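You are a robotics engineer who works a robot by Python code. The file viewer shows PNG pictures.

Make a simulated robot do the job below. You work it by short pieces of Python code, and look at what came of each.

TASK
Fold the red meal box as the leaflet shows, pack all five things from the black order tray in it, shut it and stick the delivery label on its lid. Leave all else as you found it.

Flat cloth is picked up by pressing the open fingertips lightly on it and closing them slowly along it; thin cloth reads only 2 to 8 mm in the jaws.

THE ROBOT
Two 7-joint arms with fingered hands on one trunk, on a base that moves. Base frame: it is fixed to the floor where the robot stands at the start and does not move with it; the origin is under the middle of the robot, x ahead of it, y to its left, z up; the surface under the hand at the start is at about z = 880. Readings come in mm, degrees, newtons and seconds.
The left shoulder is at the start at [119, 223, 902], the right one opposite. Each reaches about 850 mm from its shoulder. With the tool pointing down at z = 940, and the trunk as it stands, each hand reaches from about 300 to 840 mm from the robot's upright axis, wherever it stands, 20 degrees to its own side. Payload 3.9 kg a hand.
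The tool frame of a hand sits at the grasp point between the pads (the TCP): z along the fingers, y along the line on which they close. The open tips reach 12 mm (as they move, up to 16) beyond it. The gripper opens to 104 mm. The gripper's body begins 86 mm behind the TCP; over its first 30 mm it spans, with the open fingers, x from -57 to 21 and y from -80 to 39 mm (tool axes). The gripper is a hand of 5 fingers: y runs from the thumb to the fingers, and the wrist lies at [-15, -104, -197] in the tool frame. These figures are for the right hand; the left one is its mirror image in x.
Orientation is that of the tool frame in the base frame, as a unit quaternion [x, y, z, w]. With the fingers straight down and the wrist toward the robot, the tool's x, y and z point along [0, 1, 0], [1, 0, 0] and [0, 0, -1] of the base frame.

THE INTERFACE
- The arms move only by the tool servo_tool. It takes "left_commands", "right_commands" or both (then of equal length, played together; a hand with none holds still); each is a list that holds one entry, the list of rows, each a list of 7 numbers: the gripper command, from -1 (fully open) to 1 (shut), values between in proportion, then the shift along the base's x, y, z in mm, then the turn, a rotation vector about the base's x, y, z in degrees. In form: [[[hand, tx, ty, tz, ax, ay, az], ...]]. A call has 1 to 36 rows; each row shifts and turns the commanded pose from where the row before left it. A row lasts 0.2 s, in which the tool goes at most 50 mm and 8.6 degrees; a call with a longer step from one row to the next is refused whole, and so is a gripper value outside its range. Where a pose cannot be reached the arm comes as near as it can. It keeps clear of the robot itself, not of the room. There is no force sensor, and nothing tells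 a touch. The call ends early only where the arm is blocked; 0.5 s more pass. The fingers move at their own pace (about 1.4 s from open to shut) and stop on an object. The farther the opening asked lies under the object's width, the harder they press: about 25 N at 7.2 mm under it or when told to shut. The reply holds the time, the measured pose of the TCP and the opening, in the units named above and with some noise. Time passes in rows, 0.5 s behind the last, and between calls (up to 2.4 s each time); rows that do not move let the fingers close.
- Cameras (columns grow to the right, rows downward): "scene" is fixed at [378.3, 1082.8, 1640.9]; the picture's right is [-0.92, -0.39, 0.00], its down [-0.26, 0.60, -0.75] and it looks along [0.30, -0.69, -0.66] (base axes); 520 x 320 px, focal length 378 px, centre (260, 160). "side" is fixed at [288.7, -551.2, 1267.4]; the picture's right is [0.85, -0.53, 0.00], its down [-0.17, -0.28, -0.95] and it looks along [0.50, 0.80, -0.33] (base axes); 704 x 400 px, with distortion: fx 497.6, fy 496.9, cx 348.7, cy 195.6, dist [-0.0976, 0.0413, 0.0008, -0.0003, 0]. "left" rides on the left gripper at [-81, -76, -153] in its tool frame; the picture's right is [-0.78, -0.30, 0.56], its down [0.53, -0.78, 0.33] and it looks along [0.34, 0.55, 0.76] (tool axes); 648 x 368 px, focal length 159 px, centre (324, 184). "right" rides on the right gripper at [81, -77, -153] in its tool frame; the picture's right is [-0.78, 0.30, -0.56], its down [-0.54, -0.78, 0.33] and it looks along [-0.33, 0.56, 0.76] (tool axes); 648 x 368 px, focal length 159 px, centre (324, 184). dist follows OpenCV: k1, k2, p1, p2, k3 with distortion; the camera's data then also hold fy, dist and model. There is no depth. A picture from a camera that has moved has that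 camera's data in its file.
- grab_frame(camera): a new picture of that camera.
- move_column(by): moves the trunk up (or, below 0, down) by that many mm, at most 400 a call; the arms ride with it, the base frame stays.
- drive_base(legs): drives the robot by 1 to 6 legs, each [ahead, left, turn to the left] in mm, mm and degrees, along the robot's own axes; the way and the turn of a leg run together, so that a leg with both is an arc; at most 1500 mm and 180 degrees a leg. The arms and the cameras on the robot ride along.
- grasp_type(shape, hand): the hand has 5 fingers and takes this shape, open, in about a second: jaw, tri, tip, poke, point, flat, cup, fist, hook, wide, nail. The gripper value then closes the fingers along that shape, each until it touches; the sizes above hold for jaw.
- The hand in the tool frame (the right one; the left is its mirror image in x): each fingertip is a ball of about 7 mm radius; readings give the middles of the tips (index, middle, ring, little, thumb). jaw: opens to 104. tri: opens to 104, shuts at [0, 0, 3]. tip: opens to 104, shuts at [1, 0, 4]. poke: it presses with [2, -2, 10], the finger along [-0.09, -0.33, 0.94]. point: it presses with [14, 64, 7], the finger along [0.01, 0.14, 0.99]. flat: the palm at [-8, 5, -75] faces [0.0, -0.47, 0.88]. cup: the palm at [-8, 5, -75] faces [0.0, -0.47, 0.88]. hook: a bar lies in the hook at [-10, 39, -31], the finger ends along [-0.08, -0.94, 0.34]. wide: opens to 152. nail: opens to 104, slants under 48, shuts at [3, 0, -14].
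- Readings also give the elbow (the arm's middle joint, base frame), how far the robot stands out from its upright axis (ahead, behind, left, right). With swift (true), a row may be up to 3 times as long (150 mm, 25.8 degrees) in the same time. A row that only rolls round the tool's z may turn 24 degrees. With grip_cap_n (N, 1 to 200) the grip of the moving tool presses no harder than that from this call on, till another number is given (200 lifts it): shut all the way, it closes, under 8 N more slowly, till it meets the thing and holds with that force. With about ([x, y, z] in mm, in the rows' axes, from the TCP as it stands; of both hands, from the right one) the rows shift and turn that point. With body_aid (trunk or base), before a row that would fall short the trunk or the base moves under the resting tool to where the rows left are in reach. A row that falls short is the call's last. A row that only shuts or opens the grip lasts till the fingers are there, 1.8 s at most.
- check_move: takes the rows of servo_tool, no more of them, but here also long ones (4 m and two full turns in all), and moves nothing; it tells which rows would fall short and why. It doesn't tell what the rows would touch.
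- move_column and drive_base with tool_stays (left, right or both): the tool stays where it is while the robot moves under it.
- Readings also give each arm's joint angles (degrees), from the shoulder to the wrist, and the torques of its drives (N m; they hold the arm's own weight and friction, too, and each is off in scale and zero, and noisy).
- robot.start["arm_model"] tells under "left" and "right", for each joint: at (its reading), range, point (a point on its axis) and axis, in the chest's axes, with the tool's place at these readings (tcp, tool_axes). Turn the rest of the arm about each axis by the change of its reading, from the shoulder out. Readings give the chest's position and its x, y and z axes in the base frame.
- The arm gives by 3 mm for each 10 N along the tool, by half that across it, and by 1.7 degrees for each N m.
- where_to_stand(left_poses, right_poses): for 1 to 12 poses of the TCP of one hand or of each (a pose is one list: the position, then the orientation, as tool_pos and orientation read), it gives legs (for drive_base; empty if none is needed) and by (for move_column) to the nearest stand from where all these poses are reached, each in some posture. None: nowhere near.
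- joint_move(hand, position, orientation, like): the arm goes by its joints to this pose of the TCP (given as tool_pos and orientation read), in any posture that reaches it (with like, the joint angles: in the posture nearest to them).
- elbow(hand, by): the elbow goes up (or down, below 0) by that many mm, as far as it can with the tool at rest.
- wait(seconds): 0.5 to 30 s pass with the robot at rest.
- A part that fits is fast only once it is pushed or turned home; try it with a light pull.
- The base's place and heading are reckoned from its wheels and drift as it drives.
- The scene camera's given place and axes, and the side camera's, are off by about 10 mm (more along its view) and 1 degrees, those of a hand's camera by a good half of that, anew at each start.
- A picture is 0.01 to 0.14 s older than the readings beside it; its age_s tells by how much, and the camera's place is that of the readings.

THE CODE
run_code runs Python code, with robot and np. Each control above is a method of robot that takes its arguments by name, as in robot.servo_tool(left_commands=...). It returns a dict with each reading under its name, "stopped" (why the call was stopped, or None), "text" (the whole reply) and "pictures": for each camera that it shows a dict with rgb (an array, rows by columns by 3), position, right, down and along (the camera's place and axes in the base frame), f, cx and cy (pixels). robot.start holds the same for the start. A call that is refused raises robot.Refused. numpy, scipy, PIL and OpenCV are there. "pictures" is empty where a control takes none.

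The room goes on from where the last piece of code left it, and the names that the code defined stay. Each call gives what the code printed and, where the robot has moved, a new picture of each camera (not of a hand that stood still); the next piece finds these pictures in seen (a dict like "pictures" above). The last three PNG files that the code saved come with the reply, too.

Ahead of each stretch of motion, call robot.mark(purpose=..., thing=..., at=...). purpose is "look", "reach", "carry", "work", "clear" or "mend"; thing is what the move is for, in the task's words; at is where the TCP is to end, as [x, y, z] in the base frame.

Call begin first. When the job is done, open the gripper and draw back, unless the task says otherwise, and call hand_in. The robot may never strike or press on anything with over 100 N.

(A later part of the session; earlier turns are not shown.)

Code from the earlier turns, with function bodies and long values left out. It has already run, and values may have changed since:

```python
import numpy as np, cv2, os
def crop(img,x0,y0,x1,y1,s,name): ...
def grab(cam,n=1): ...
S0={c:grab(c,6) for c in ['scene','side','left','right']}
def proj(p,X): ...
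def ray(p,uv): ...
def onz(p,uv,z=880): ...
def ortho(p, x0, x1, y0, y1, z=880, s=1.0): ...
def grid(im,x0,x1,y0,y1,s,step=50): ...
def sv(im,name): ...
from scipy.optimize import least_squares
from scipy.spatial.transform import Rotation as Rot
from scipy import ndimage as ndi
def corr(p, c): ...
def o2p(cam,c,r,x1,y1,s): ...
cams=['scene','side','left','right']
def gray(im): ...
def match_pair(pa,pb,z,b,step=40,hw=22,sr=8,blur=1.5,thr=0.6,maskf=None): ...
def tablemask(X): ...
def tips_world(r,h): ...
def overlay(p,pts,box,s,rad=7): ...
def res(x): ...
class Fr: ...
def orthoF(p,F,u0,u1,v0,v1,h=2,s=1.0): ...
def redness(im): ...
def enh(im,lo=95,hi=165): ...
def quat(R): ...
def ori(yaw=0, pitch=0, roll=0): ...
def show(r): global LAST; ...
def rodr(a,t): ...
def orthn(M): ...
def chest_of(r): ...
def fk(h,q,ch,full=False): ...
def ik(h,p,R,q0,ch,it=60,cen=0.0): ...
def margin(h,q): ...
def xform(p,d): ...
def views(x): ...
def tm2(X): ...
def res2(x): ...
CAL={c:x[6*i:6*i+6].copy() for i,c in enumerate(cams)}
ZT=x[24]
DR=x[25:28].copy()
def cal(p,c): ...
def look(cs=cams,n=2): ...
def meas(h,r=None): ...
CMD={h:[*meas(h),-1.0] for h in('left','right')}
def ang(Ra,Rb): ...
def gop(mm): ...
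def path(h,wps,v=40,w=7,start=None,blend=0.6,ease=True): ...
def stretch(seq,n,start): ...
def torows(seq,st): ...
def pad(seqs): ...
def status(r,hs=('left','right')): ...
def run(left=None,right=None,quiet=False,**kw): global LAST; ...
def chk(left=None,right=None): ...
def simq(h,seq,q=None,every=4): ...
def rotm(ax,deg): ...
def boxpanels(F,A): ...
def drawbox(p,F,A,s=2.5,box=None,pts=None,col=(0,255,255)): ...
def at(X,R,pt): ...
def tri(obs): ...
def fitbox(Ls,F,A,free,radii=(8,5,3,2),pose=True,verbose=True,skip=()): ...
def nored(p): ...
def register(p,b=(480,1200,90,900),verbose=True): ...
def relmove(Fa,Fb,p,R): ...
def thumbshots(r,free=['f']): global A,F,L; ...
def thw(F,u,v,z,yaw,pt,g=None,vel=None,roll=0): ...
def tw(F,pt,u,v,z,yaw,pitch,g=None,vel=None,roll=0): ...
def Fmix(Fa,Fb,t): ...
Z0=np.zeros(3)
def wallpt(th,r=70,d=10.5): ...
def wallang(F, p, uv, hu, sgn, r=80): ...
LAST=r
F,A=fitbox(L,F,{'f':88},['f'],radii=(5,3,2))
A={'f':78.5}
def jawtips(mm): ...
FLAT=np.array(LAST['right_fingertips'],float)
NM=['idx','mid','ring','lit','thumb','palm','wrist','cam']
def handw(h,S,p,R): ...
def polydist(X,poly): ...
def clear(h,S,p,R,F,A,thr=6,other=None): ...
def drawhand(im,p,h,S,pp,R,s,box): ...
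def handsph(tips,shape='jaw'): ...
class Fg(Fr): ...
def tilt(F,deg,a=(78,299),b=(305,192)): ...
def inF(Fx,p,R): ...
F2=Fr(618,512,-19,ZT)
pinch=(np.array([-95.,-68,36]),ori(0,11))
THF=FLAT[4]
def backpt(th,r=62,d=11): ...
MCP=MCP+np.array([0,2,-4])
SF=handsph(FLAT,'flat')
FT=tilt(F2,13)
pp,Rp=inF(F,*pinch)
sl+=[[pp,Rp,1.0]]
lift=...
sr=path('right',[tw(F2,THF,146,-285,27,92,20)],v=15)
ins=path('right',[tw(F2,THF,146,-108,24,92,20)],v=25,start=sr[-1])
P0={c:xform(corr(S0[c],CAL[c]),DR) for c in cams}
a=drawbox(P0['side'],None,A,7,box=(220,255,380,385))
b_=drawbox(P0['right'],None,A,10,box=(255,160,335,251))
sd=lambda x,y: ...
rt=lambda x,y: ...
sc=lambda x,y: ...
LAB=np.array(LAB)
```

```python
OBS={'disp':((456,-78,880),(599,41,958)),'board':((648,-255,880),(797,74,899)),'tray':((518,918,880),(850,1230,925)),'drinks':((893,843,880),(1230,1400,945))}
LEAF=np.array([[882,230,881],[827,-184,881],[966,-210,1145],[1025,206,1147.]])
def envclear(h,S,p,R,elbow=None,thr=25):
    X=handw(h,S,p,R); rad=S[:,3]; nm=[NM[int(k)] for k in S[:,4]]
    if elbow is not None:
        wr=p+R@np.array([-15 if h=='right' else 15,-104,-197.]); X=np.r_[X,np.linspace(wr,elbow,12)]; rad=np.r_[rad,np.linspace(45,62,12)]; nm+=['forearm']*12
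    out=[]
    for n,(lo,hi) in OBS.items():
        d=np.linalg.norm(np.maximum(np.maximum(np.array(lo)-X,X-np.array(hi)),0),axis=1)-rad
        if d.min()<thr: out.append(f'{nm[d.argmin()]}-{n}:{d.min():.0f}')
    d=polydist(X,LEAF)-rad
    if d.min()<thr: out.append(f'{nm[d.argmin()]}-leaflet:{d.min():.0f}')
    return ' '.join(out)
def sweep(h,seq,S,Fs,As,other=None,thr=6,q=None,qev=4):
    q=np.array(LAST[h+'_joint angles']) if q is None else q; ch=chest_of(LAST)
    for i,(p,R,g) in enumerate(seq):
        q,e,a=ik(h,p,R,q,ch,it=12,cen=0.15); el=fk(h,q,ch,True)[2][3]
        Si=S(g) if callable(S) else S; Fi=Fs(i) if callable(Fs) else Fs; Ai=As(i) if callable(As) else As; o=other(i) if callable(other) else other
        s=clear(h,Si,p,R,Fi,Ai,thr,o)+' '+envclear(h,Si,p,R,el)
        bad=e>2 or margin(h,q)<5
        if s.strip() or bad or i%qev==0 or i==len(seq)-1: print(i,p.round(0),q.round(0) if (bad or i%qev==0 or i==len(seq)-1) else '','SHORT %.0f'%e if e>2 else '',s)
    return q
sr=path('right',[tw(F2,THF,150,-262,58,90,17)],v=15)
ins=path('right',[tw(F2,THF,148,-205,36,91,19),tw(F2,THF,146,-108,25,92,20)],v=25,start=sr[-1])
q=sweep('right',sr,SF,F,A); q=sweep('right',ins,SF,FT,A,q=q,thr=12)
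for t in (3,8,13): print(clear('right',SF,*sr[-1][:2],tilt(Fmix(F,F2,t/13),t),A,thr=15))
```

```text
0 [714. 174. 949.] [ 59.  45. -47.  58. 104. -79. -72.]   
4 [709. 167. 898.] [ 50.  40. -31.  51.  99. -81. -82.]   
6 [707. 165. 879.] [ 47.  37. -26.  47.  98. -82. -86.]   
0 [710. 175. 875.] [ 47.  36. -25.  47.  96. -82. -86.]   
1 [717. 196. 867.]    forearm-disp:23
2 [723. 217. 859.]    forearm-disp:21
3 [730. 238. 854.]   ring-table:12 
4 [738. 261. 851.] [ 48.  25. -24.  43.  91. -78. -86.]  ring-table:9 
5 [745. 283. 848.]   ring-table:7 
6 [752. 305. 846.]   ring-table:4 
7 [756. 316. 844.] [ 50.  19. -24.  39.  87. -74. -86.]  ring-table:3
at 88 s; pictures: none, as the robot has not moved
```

```python
r=run(left=sl,right=sr); print(r['left_fingertips'])
robot.mark(purpose='work',thing='red meal box, tilted to get under its back wall',at=lift[-1][0].tolist())
r=run(left=lift)
L=look()
sv(drawbox(L['scene'],FT,A,3),'a.png'); sv(drawbox(L['right'],FT,A,2.4),'b.png');sv(drawbox(L['side'],FT,A,4,box=(120,100,480,320)),'c.png')
```

```text
t 95.0 stopped: None
  left [530.6 455.  918.3] err [-1.46 -1.18  1.45] rot [-0.   0.1  0.1] jaw 0.0 q [ 52.  18. -84. 124.   6. -98.  79.] elb [ 440.  794. 1030.]
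  right [705.9 162.6 877.4] err [-0.76 -2.09 -1.88] rot [-0.2  0.1  0.1] flat 96.1 q [ 52.  43. -46.  47. 114. -76. -88.] elb [ 372.   62. 1087.]
[[-6.9, 3.6, 5.0], [11.1, 5.3, 3.2], [26.4, 5.3, -0.7], [42.6, 2.4, -12.2], [0.0, -8.1, 3.0]]
t 97.4 stopped: None
  left [ 517.4  490.6 1007.9] err [-1.54 -1.29  0.7 ] rot [-0.3  0.1  0.2] jaw 0.0 q [ 55.  28. -66. 136.  31. -94.  74.] elb [ 442.  855. 1064.]
  right [705.7 162.7 877.5] err [-0.96 -1.99 -1.78] rot [-0.2  0.1  0.1] flat 96.1 q [ 52.  43. -46.  47. 114. -76. -89.] elb [ 373.   62. 1085.]
at 97 s; pictures: scene, right, left, side, a.png, b.png, c.png
```

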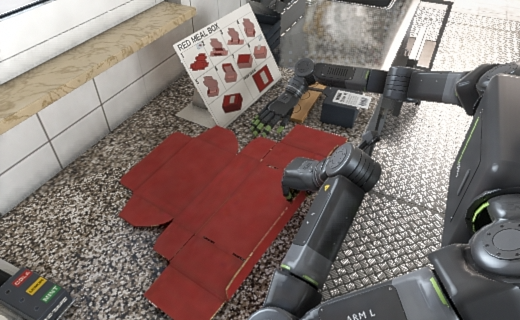

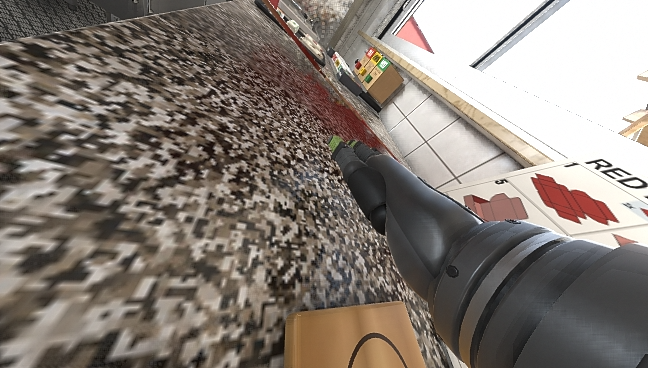

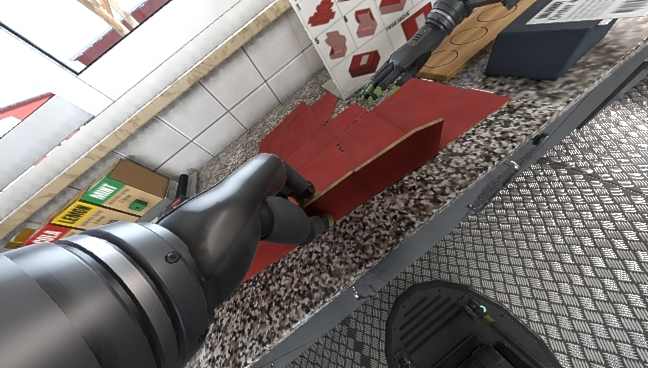

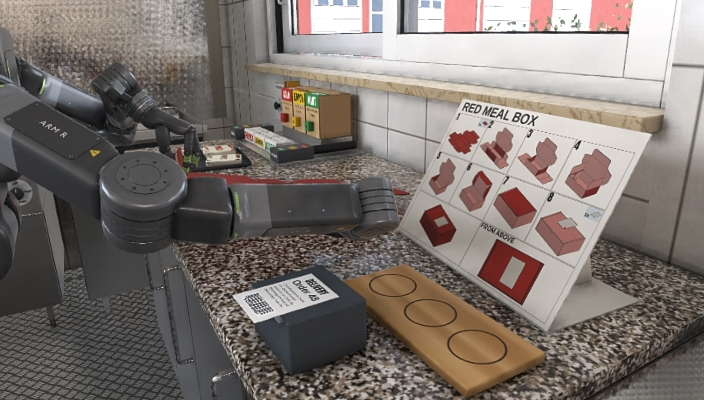

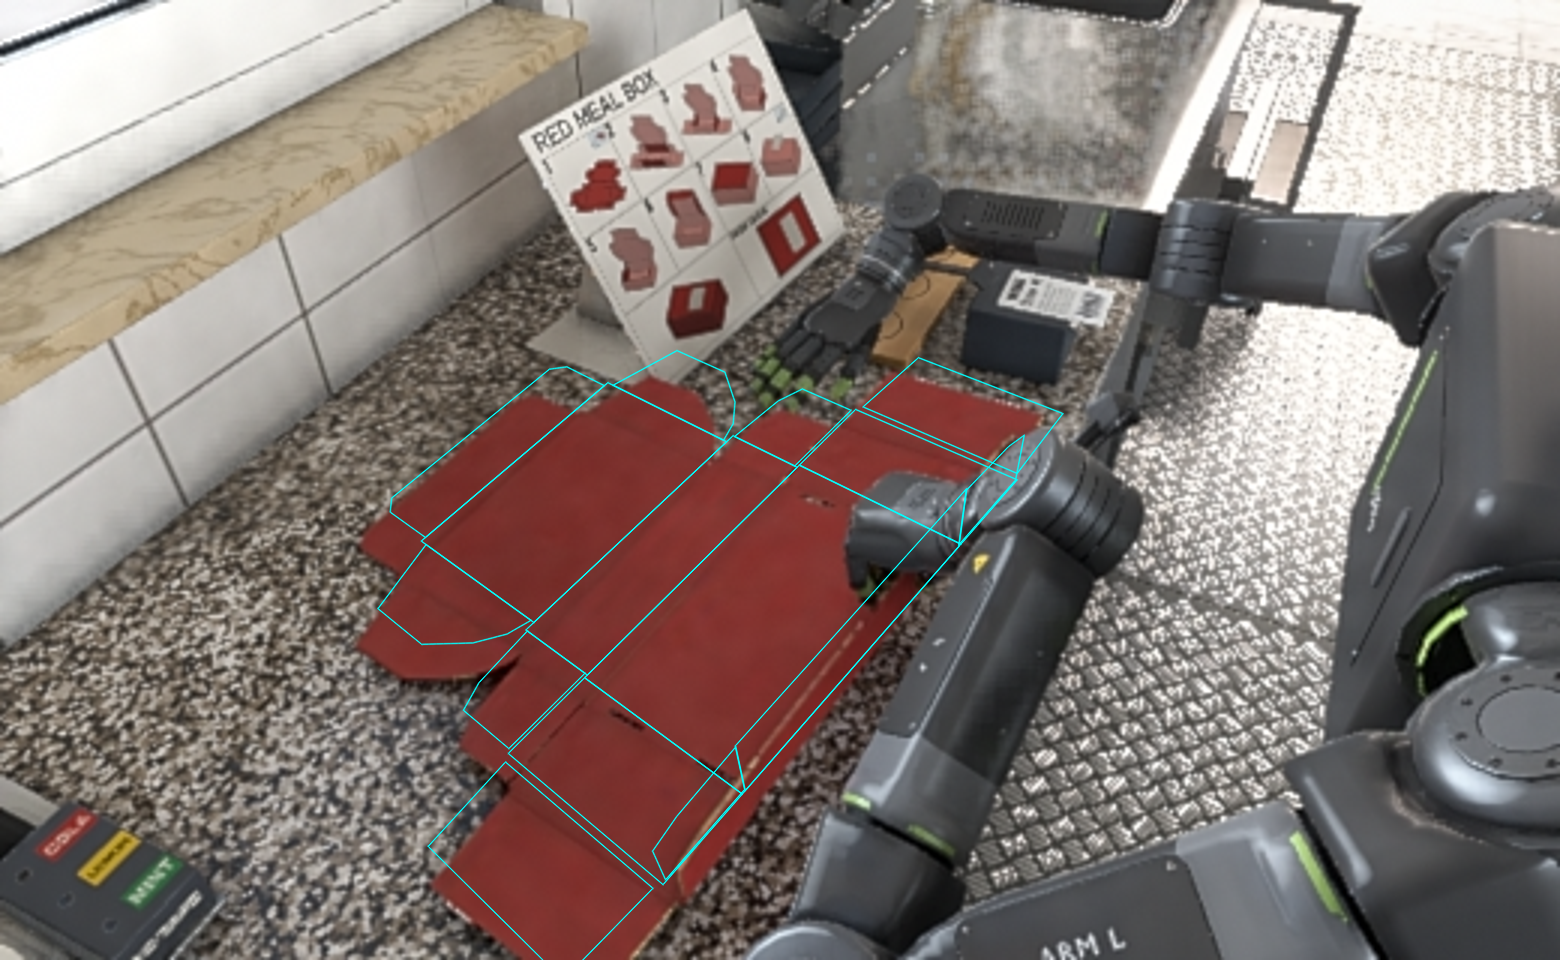

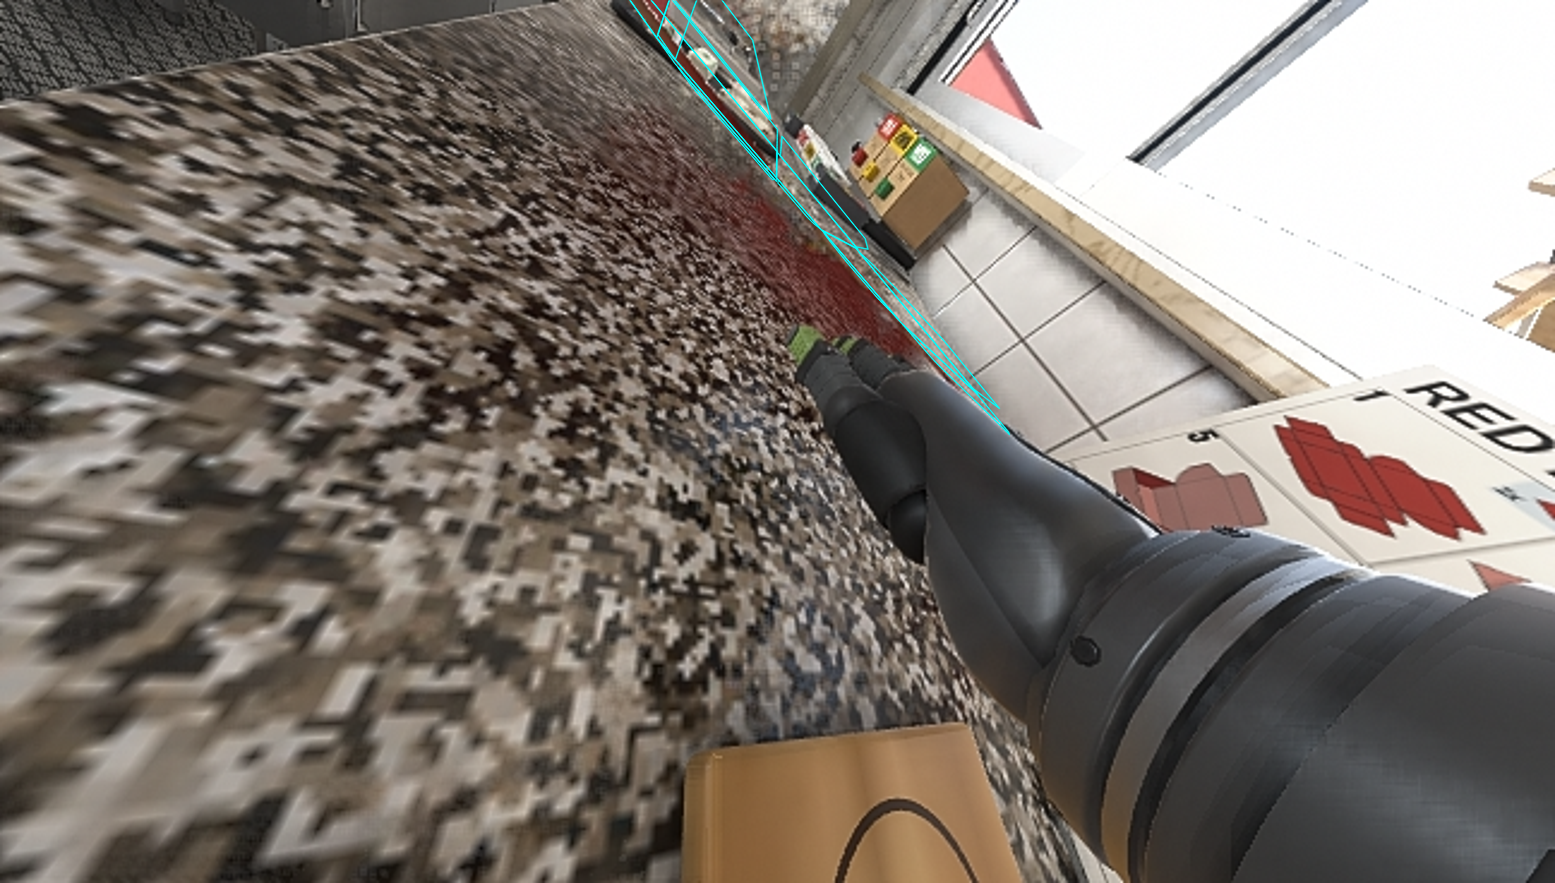

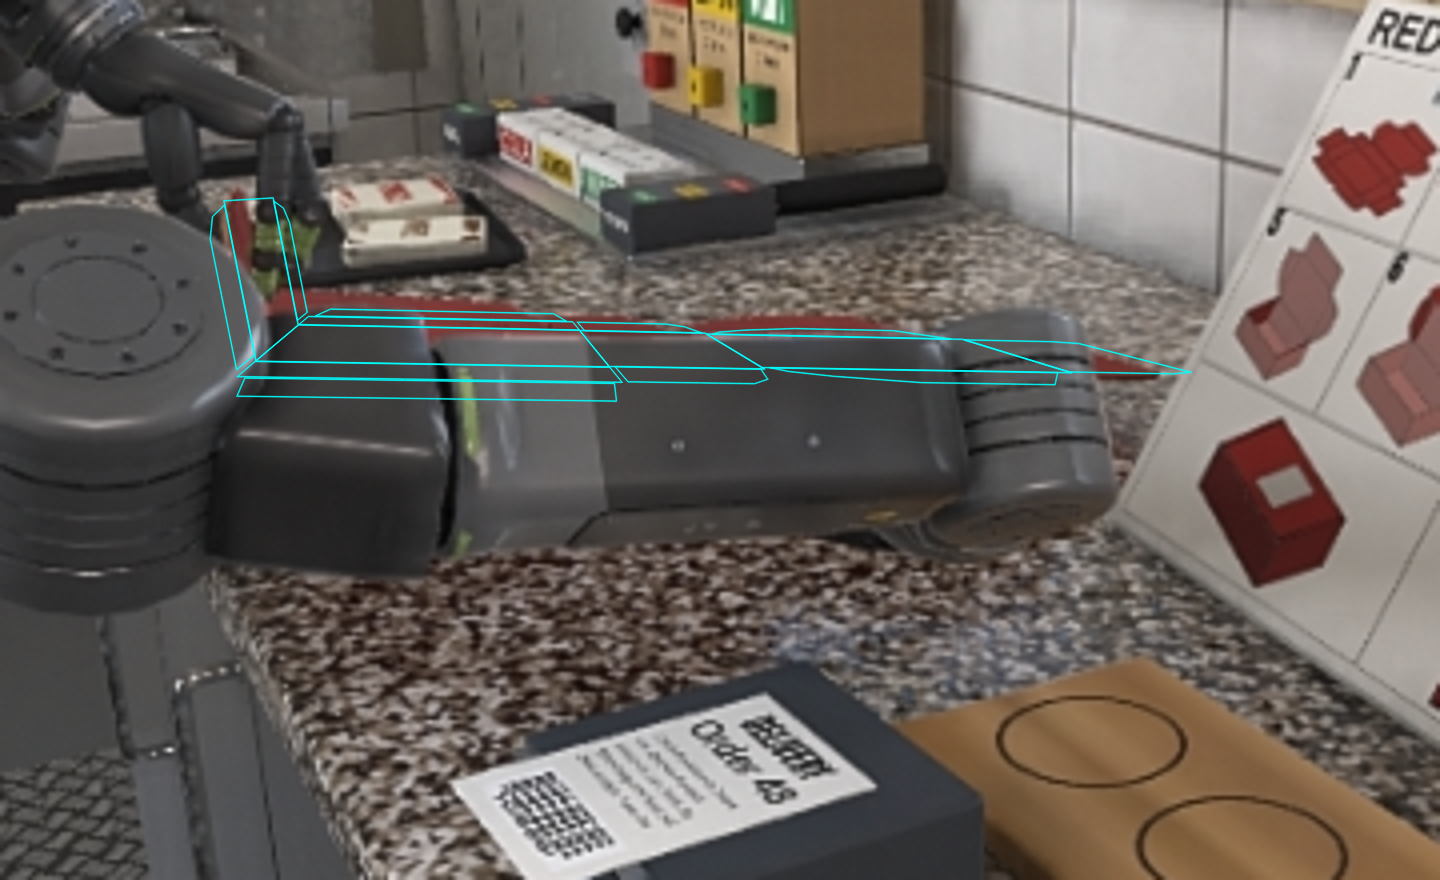

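```python
def mkF(x):
    R=Rot.from_euler('ZYX',[x[2],x[4],x[5]],degrees=True).as_matrix(); return Fg(R,np.array([x[0],x[1],x[3]]),x[2])
def Fpar(F):
    e=Rot.from_matrix(F.R).as_euler('ZYX',degrees=True); return np.array([F.o[0],F.o[1],e[0],F.o[2],e[1],e[2]])
def fit6(Ls,F,A,free,radii=(8,5,3,2),dof=3,verbose=True,skip=(),pts=(),wang=0.05):
    A=dict(A); full=Fpar(F); x=np.r_[full[:dof],[A.get(k,0.) for k in free]].astype(float); x00=x.copy()
    RED={c:cv2.GaussianBlur(redness(p['rgb']),(0,0),0.7) for c,p in Ls.items()}
    def mk(x):
        B=dict(A); B.update(zip(free,x[dof:])); return mkF(np.r_[x[:dof],full[dof:]]),B
    P_0=boxpanels(Fr(0,0,0,0),{}); KK={n:[max(1,int(round(np.linalg.norm(b-a)/9))) for a,b in zip(p,np.roll(p,-1,0))] for n,p in P_0.items()}
    def samples(x):
        P=boxpanels(*mk(x)); out=[];tan=[]
        for n,poly in P.items():
            if n in skip: continue
            for i in range(len(poly)):
                a,b=poly[i],poly[(i+1)%len(poly)]; k=KK[n][i]
                t=((np.arange(k)+.5)/k)[:,None]; out.append(a+(b-a)*t); tan.append(np.repeat([(b-a)/np.linalg.norm(b-a)],k,0))
        return np.concatenate(out),np.concatenate(tan),P
    for Rr in radii:
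        X,Tn,P=samples(x); data=[]
        for c,p in (Ls.items() if Rr>0 else []):
            H_,W_=RED[c].shape; M=np.zeros((H_*2,W_*2),np.uint8)
            for poly in P.values():
                q_=np.concatenate([np.linspace(a,b,6) for a,b in zip(poly,np.roll(poly,-1,0))])
                u=proj(p,q_); u=u[np.abs(u).max(1)<5000]
                if len(u)>2: cv2.fillPoly(M,[(u*2).astype(np.int32)],1)
            M=cv2.morphologyEx(M,cv2.MORPH_CLOSE,np.ones((7,7),np.uint8))
            u=proj(p,X); t=proj(p,X+Tn)-u; t/=np.linalg.norm(t,axis=1,keepdims=True)+1e-9; n=np.stack([-t[:,1],t[:,0]],1)
            ok=(u[:,0]>3)&(u[:,0]<W_-3)&(u[:,1]>3)&(u[:,1]<H_-3)
            g=lambda I,q,sc=1,o=1: ndi.map_coordinates(I,[q[...,1]*sc-.5,q[...,0]*sc-.5],order=o,mode='nearest')
            m1=g(M,u+2.5*n,2,0).astype(int); m2=g(M,u-2.5*n,2,0).astype(int); ok&=(m1!=m2); n=n*np.where(m1>m2,-1,1)[:,None]
            ss=np.arange(-Rr-2,Rr+2.01,.5); prof=g(RED[c],u[:,None,:]+ss[None,:,None]*n[:,None,:])
            idx=[];tg=[]
            for i in np.where(ok)[0]:
                pr=prof[i]; thr=0.52; cr=np.where((pr[:-1]>thr)&(pr[1:]<=thr))[0]; cr=cr[(cr>=4)&(cr<len(pr)-5)]
                if len(cr)==0: continue
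                j=cr[np.abs(ss[cr]).argmin()]; thr=(pr[j-3]+pr[j+4])/2
                c2=np.where((pr[j-3:j+4]>thr)&(pr[j-2:j+5]<=thr))[0]
                if len(c2)==0: continue
                j=j-3+c2[0]; idx.append(i); tg.append(u[i]+n[i]*(ss[j]+.5*(pr[j]-thr)/(pr[j]-pr[j+1])))
            if idx: data.append((p,np.array(idx),np.array(tg),n[idx]))
        def rs(y):
            X,_,P=samples(y); o=[((proj(p,X[i])-tg)*n).sum(1) for p,i,tg,n in data]
            for p,nm,k,uv in pts:
                if isinstance(k,tuple):   # a pixel anywhere on the edge k[0]-k[1]
                    a,b=P[nm][k[0]],P[nm][k[1]]; nn=np.cross(a-p['position'],b-p['position']); nn/=np.linalg.norm(nn); o.append(np.array([ray(p,uv)[0]@nn*p['f']])*2)
                else: o.append((proj(p,P[nm][k])[0]-uv)*2)
            return np.concatenate(o)
        def rs2(y):
            r_=rs(y); fs=max(.6,Rr/3) if Rr>0 else 1e3
            return np.r_[np.sign(r_)*fs*np.sqrt(np.log1p((r_/fs)**2)),(y-x00)[:dof]*0.01,(y-x00)[dof:]*wang]
        s=least_squares(rs2,x); x=s.x
    F2_,B=mk(x)
    if verbose: print('pose',Fpar(F2_).round(1),{k:round(float(B[k]),1) for k in free},'n',[len(d[1]) for d in data],'med',np.median(np.abs(rs(x))).round(2))
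    return F2_,B
S_=L['scene']
pts=[(S_,'iL',2,(432/3,887/3)),(S_,'dL',4,(358/3,647/3)),(S_,'dR',4,(643/3,378/3)),(S_,'iR',2,(903/3,373/3)),(L['left'],'iR',3,(511,96)),(L['left'],'iR',2,(413,78))]
Fa,Aa=fit6(L,FT,A,['f'],radii=(0,),dof=6,pts=pts)
Fa,Aa=fit6({c:L[c] for c in('scene','left')},Fa,Aa,['f','b','sR','sL'],radii=(5,3,2),dof=6)
sv(drawbox(L['scene'],Fa,Aa,3),'a.png'); sv(drawbox(L['left'],Fa,Aa,2.4),'b.png')
P_=boxpanels(Fa,Aa); print({k:P_[k].round(0).tolist() for k in('b','ebR','dR')}); print(Fa.l(tips_world(LAST,'right')))
```

```text
pose [616.  531.5 -14.3 955.6   8.1  -8.5] {'f': 78.5} n [] med 1.78
pose [618.7 530.6 -15.2 947.5   8.8  -9.6] {'f': 53.6, 'b': 2.8, 'sR': 0.6, 'sL': 1.5} n [176, 208] med 0.29
{'b': [[672.0, 384.0, 957.0], [749.0, 364.0, 949.0], [809.0, 613.0, 906.0], [732.0, 633.0, 914.0]], 'ebR': [[674.0, 383.0, 957.0], [656.0, 305.0, 970.0], [713.0, 290.0, 964.0], [729.0, 311.0, 959.0], [747.0, 364.0, 949.0]], 'dR': [[755.0, 371.0, 947.0], [756.0, 349.0, 949.0], [769.0, 322.0, 951.0], [800.0, 287.0, 952.0], [867.0, 269.0, 944.0], [906.0, 332.0, 930.0]]}
[[ 175.25 -245.21  -32.79]
 [ 198.51 -235.72  -29.83]
 [ 219.4  -247.7   -27.52]
 [ 238.14 -274.89  -26.08]
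 [ 142.18 -287.06  -34.31]]
at 97 s; pictures: a.png, b.png
```

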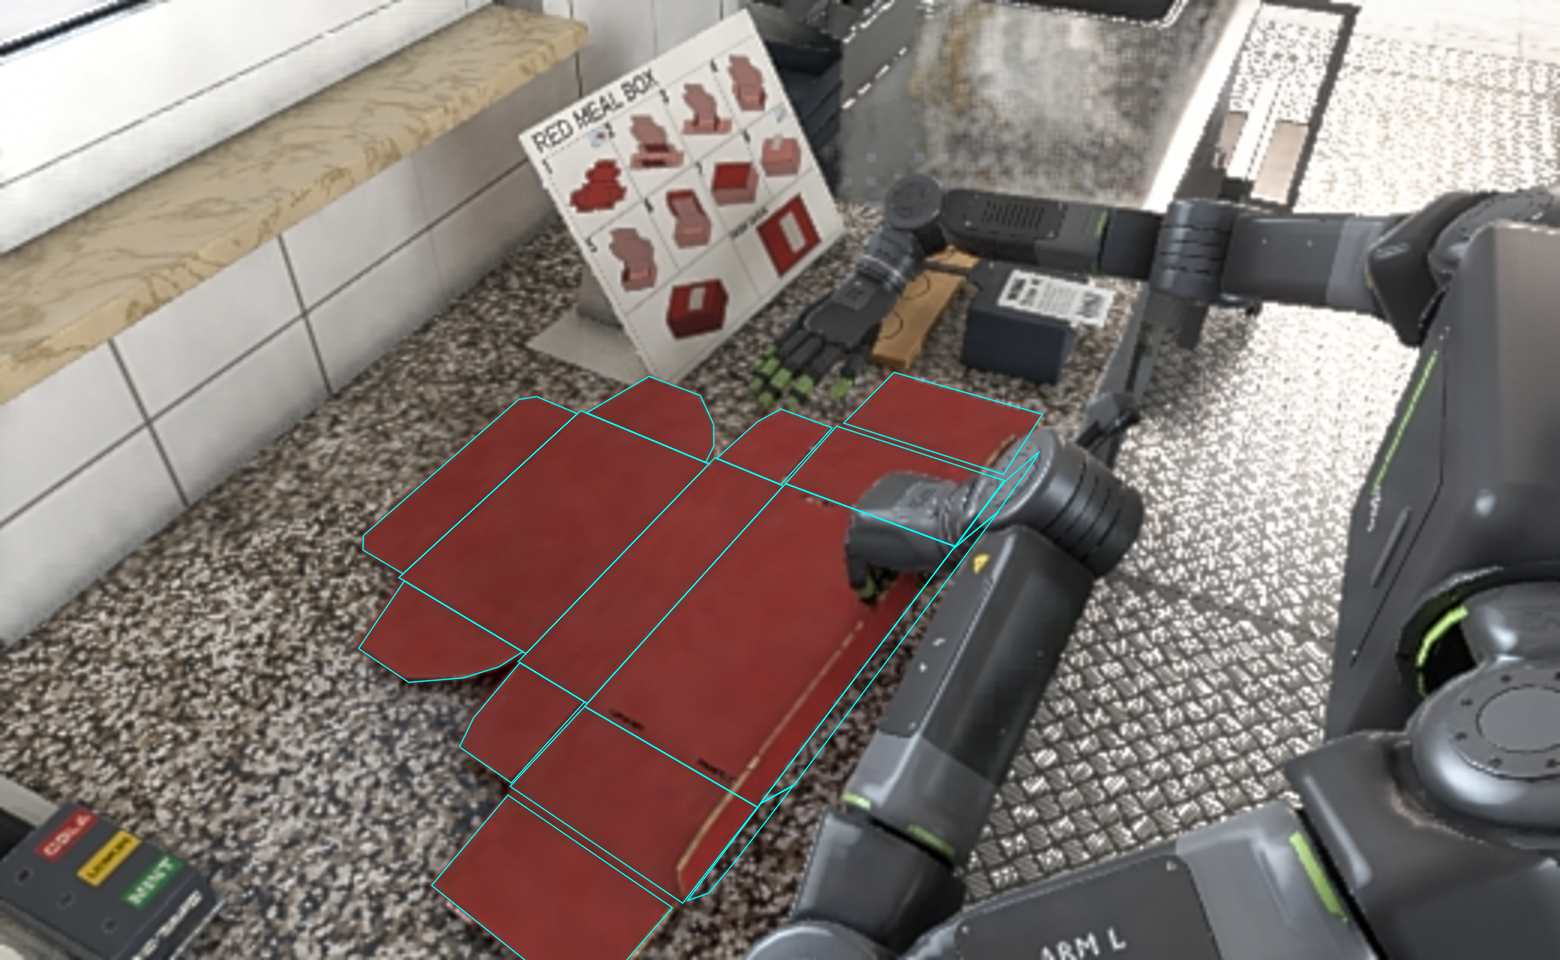

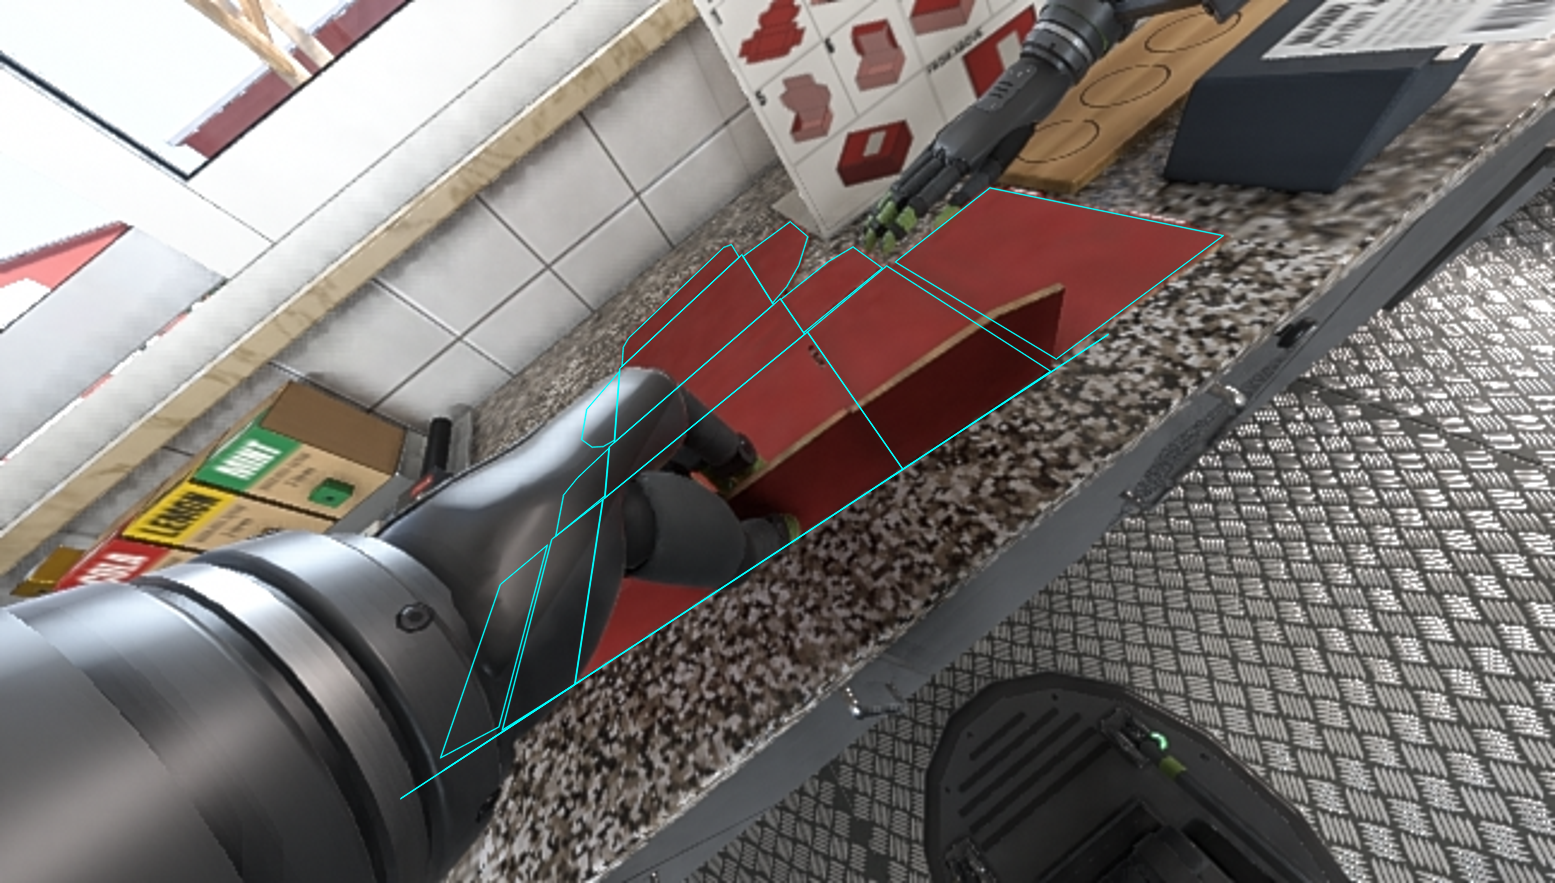

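```python
Aa={'f':76,'b':2.8}
c=Fa.w([78,299,0]); F3=Fr(0,0,-15.8,ZT); F3=Fr(*(c-F3.R@[78,299,0])[:2],-15.8,ZT); print(F3.o)
pl=Fa.l(meas('left')[0]); print(pl)
ins=path('right',[tw(F3,THF,148,-215,33,90,19),tw(F3,THF,146,-112,25,90,20)],v=25)
q=sweep('right',ins,SF,Fa,Aa,thr=10)
hold=tw(F3,Z0,-72,-66,6,0,-5); SH=handsph(jawtips(70))
for th in (33,50,90,132):
    u,z=backpt(th); w=tw(F3,THF,u,-104,z,90,20 if th<40 else 12); B={'f':88,'b':th}
    print(th,'R:',clear('right',SF,w[0],w[1],F3,B,other=('left',SH,hold[0]+[0,0,9],hold[1])),'| L:',clear('left',SH,hold[0]+[0,0,9],hold[1],F3,B))
```

```text
[606.3  530.53 880.85]
[-95.46 -71.94  34.85]
0 [709. 175. 875.] [ 50.  39. -38.  47. 107. -78. -87.]   
2 [720. 217. 860.]    forearm-disp:24
4 [732. 260. 851.] [ 49.  26. -27.  43.  94. -78. -87.]  ring-table:9 
5 [738. 282. 849.]   ring-table:7 
6 [743. 304. 847.]   cam-iR:7 ring-table:6 
7 [749. 326. 845.]   cam-iR:-4 ring-table:4 
8 [752. 337. 844.] [ 50.  18. -27.  41.  88. -73. -85.]  palm-dR:9 cam-iR:-5 ring-table:3 
33 R: thumb-b:0 thumb-lid:4 thumb-ebR:1 thumb-dR:4 palm-dR:0 ring-table:4 | L: idx-base:-2 mid-base:-2 ring-base:1 thumb-f:-0 mid-table:-0
50 R: thumb-b:0 thumb-lid:4 thumb-ebR:2 thumb-dR:3 palm-dR:5 | L: idx-base:-2 mid-base:-2 ring-base:1 thumb-f:-0 mid-table:-0
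90 R: thumb-b:0 | L: idx-base:-2 mid-base:-2 ring-base:1 thumb-f:-0 mid-table:-0
132 R: thumb-b:0 | L: idx-base:-2 mid-base:-2 ring-base:1 thumb-f:-0 wrist-t:-15 mid-table:-0
at 97 s; pictures: none, as the robot has not moved
```

```python
ins=path('right',[tw(F3,THF,149,-215,33,93,19),tw(F3,THF,148,-112,25,96,20)],v=25)
q=sweep('right',ins,SF,Fa,Aa,thr=10)
txt=robot.check_move(right_commands=[torows(ins,CMD['right'])])['text']; print(txt)
if 'every row' in txt:
    robot.mark(purpose='reach',thing='back wall of the red meal box',at=ins[-1][0].tolist())
    r=run(right=ins)
    pl2=F3.w([-95,-71,36]); Rl=ori(F3.a-2,9)
    robot.mark(purpose='work',thing='red meal box, laid back down',at=pl2.tolist())
    r=run(left=path('left',[(pl2,Rl,None)],v=14))
    L=look()
    sv(drawbox(L['scene'],F3,{'f':78,'b':20},3),'a.png'); sv(drawbox(L['left'],F3,{'f':78,'b':20},2.4),'b.png');sv(drawbox(L['side'],None,A,4,box=(120,100,480,320)),'c.png')
```

```text
0 [710. 175. 875.] [ 51.  39. -38.  46. 107. -78. -88.]   
4 [736. 262. 851.] [ 53.  24. -28.  35.  93. -82. -93.]  ring-table:9 
5 [742. 284. 849.]   ring-table:7 
6 [749. 307. 847.]   ring-table:6 
7 [755. 329. 845.]   palm-dR:7 cam-iR:9 ring-table:4 
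8 [759. 341. 844.] [ 58.  12. -24.  23.  85. -79. -97.]  palm-dR:4 cam-iR:9 ring-table:3 
every row is in reach
right fingertips at the last pose, as now bent (base frame): [[761.0, 423.0, 900.0], [785.0, 430.0, 899.0], [805.0, 416.0, 899.0], [822.0, 388.0, 901.0], [725.0, 384.0, 907.0]]
t 99.7 stopped: None
  left [ 517.6  490.9 1007.8] err [-1.34 -0.99  0.6 ] rot [-0.2  0.1  0.2] jaw 0.0 q [ 55.  28. -66. 136.  31. -94.  74.] elb [ 445.  855. 1064.]
  right [757.6 342.7 844.3] err [-0.98  2.07 -0.09] rot [ 0.  -0.  -0.1] flat 96.1 q [ 60.  16. -46.  24. 107. -74. -97.] elb [ 452.  196. 1081.]
t 101.7 stopped: None
  left [495.1 487.9 917.7] err [-0.46 -0.18  0.85] rot [-0.4  0.   0.1] jaw 0.0 q [ 49.  24. -84. 133.   6. -98.  76.] elb [ 428.  834. 1022.]
  right [757.5 342.3 844.2] err [-1.08  1.67 -0.19] rot [-0.1 -0.   0. ] flat 96.1 q [ 60.  17. -46.  25. 107. -74. -97.] elb [ 453.  192. 1081.]
at 102 s; pictures: scene, right, left, side, a.png, b.png, c.png
```

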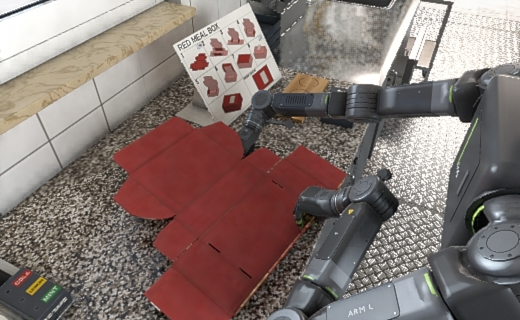

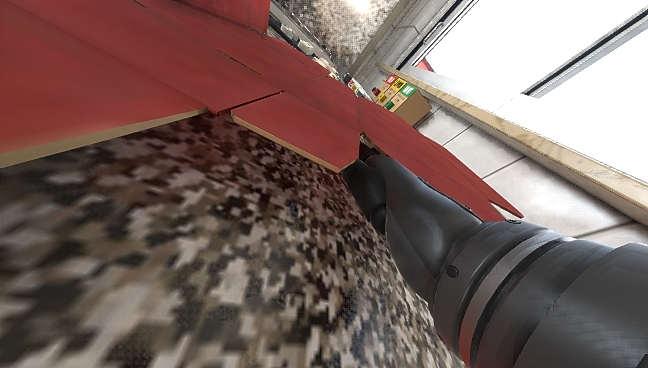

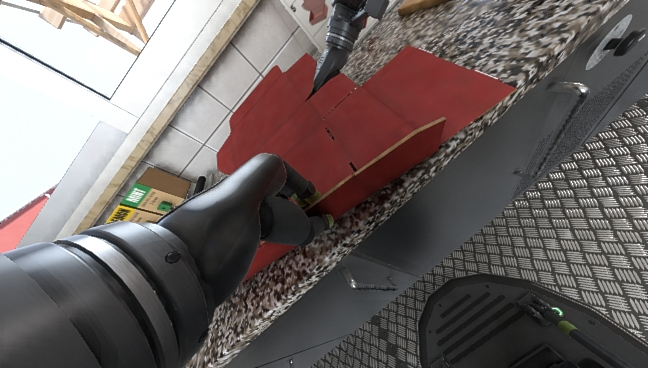

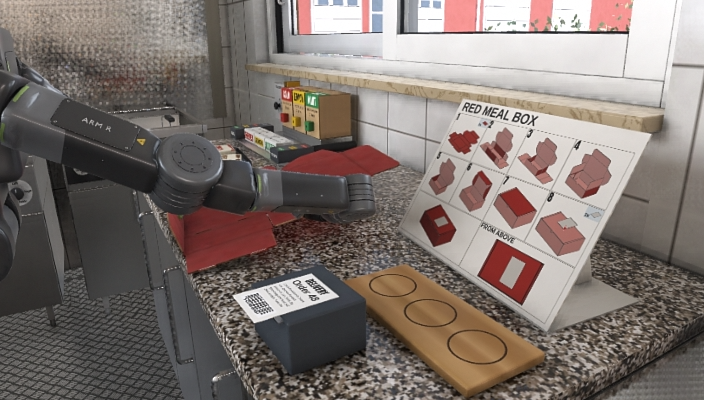

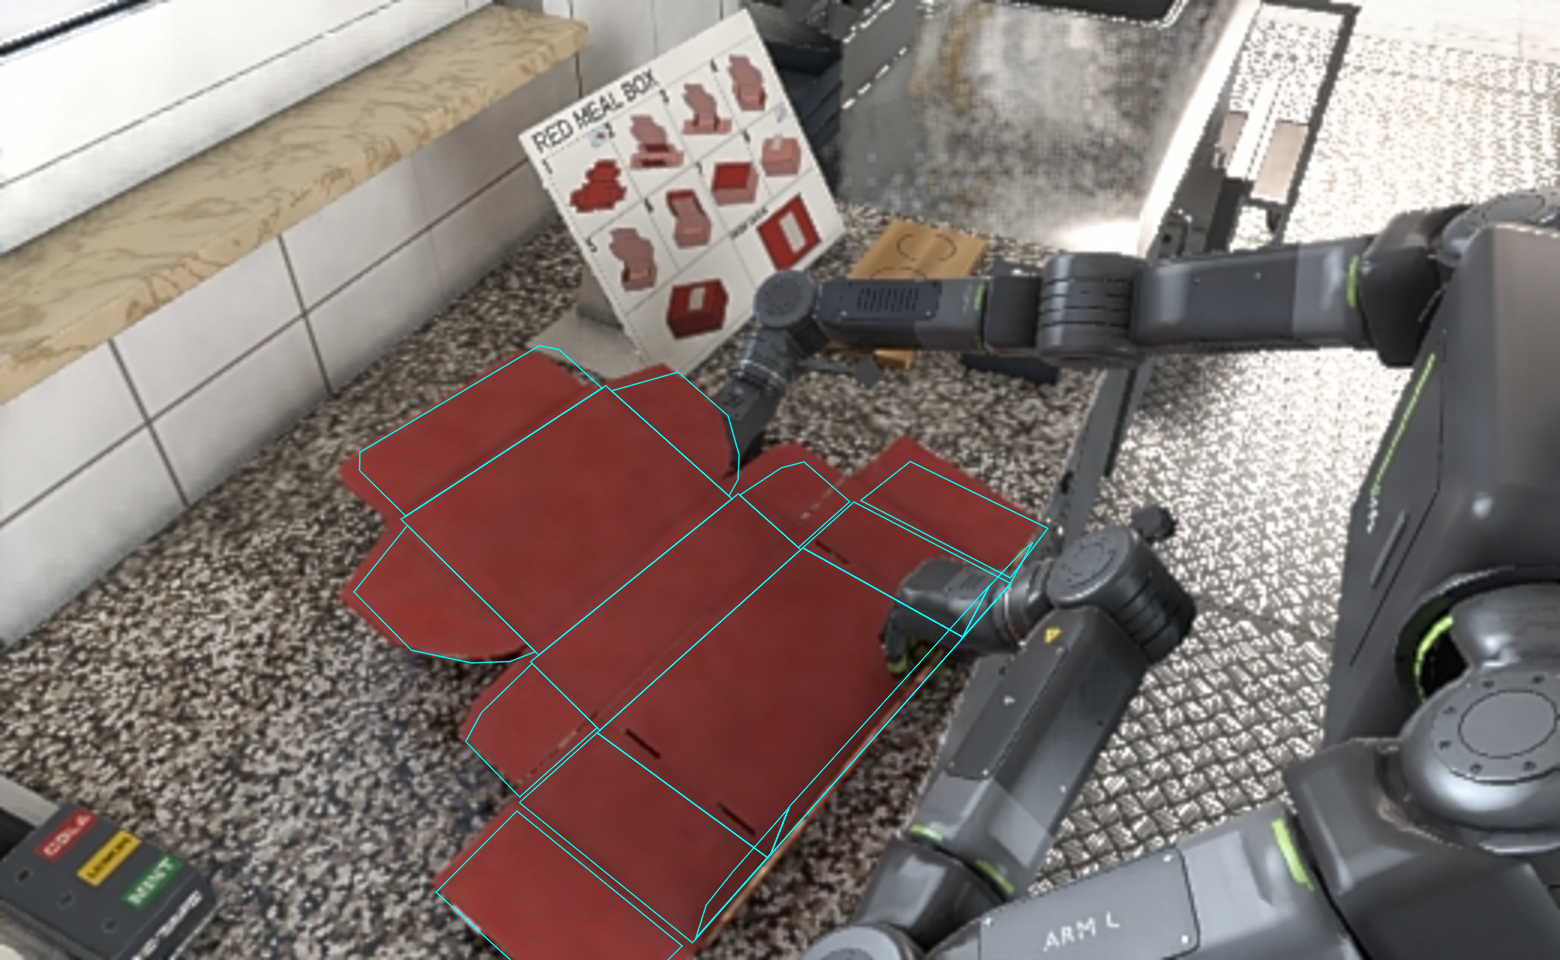

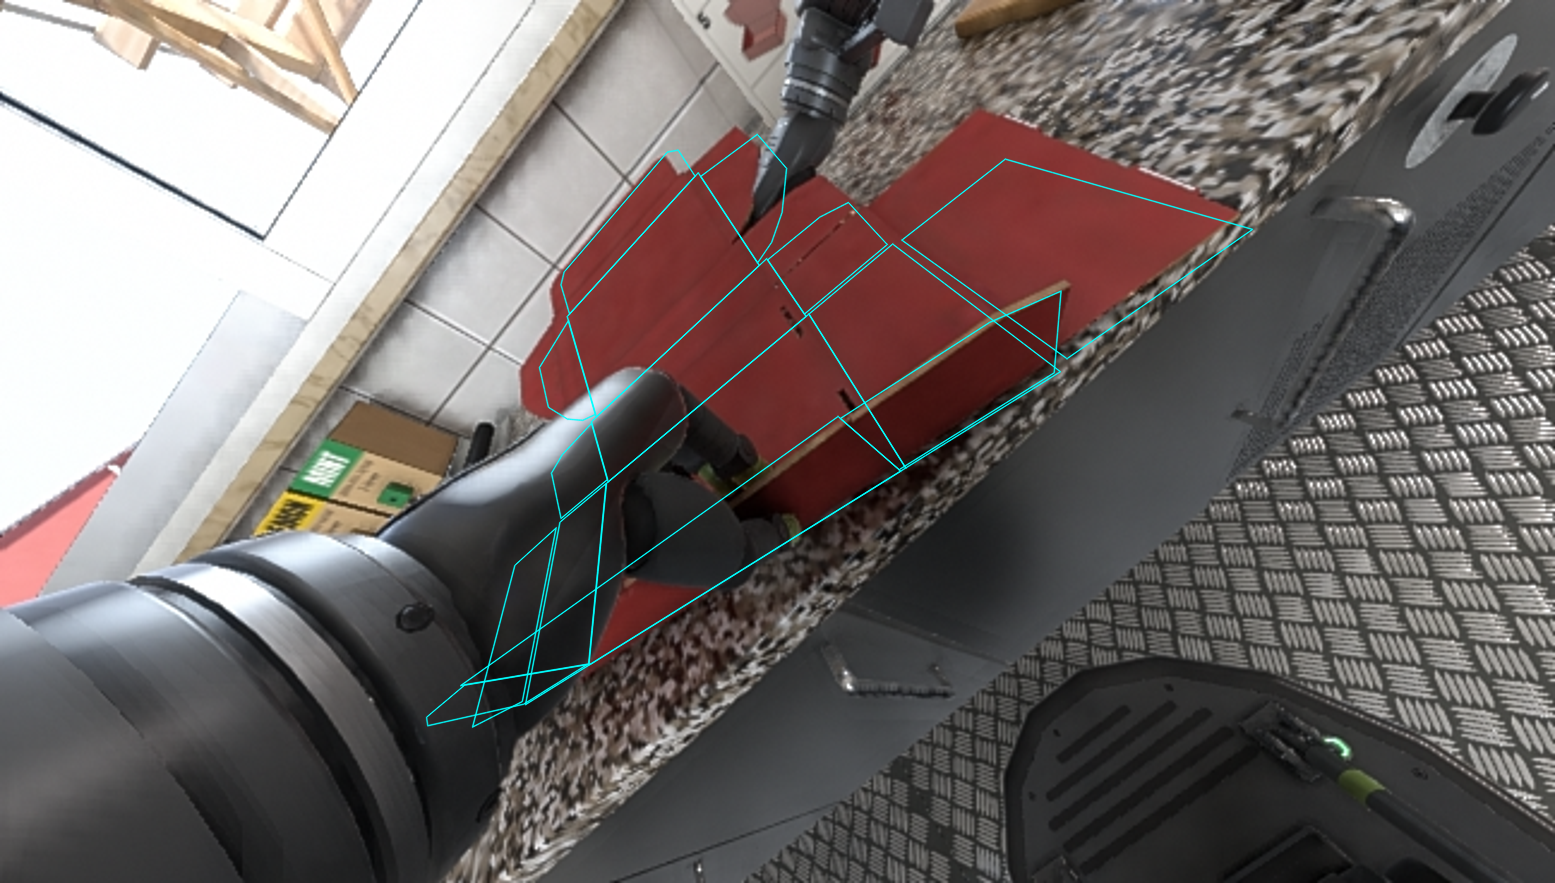

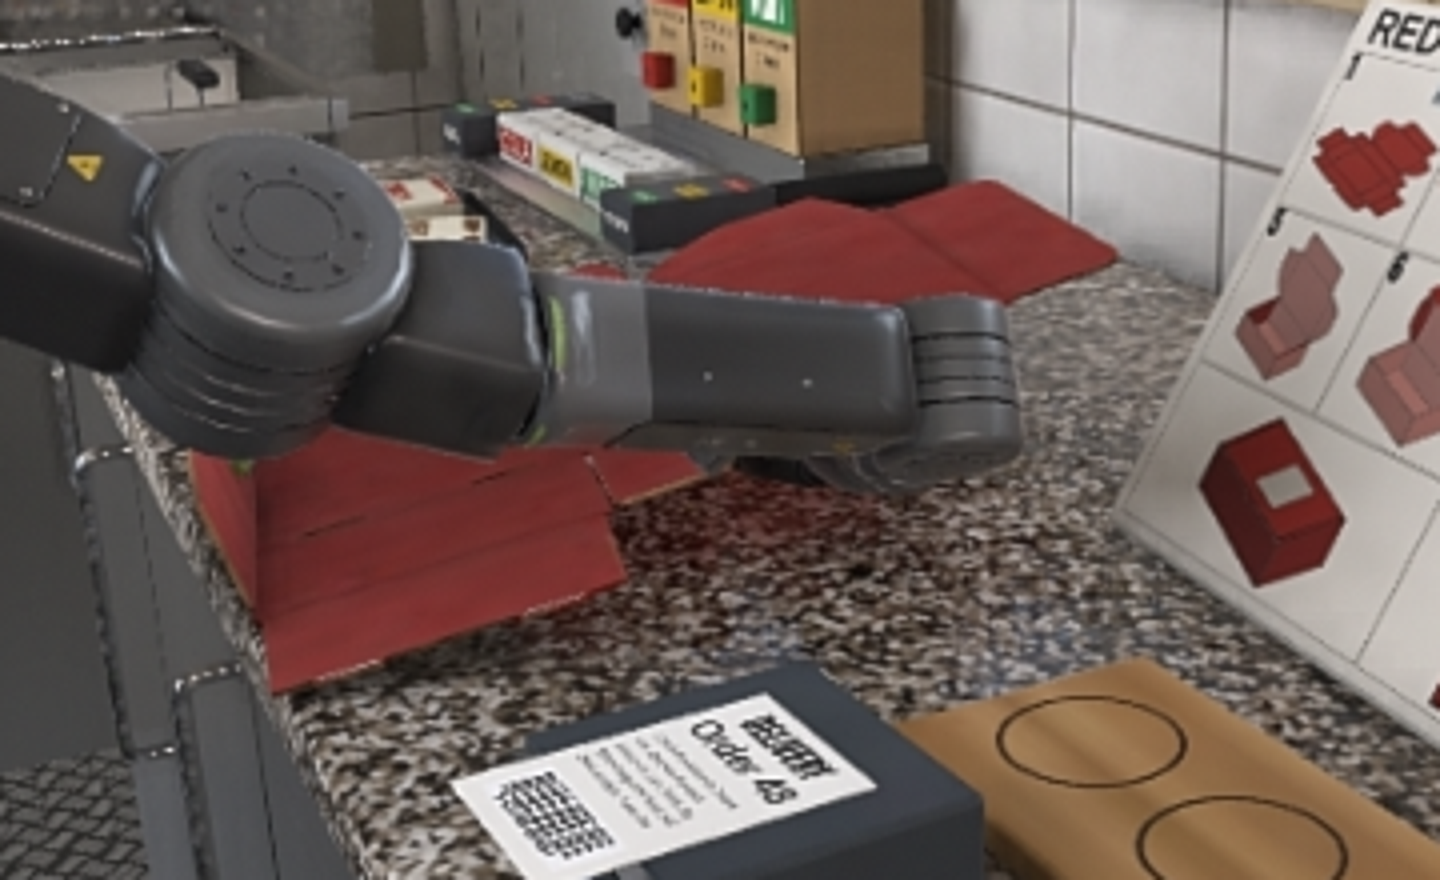

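```python
robot.mark(purpose='work',thing='hold the base of the red meal box',at=hold[0].tolist())
sl=[[CMD['left'][0],CMD['left'][1],gop(70)]]
sl+=path('left',[tw(F3,Z0,-73,-66,36,0,-3,None,10),tw(F3,Z0,-72,-66,7,0,-5,None,7)],start=sl[-1],blend=0.3)
r=run(left=sl); print(r['left_fingertips'])
L=look(); L['left']=register(L['left'])
F,A=fit6(L,F3,{'f':88,'b':33,'lid':-3},['b','lid','dR'],radii=(10,6,3,2))
print(F.l(tips_world(r,'left')),F.l(tips_world(r,'right')))
sv(drawbox(L['scene'],F,A,3),'a.png'); sv(drawbox(L['left'],F,A,2.4),'b.png')
```

```text
t 105.6 stopped: None
  left [521.2 485.5 899.8] err [ 2.15 -1.12 11.95] rot [-1.1 -2.1  0.3] jaw 71.2 q [ 50.  22. -77. 122.  22. -96.  71.] elb [ 435.  821. 1031.]
  right [757.8 341.6 842.6] err [-0.78  0.97 -1.79] rot [-0.1 -0.3 -0.1] flat 0.0 q [ 60.  16. -46.  24. 107. -74. -97.] elb [ 451.  193. 1081.]
[[-4.8, 39.9, 4.1], [10.9, 40.4, 4.4], [27.1, 42.6, 0.7], [41.4, 42.8, -11.6], [0.7, -43.2, 2.8]]
n 80 dpos [ 0.51  0.44 -0.11] drot [0.01 0.03 0.01] med 0.2716153444507654
pose [614.8 534.  -12.8 880.8   0.    0. ] {'b': 34.3, 'lid': -10.8, 'dR': 5.5} n [159, 91, 151, 114] med 0.64
[[ -41.08  -74.76   13.02]
 [ -39.87  -59.1    12.55]
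 [ -36.74  -43.     15.99]
 [ -35.28  -28.63   28.13]
 [-123.68  -65.34   18.19]] [[ 165.15  -73.97   16.39]
 [ 188.37  -62.28   16.72]
 [ 210.86  -71.2    17.36]
 [ 233.24  -95.45   19.14]
 [ 139.66 -120.32   26.08]]
at 106 s; pictures: scene, right, left, side, a.png, b.png
```

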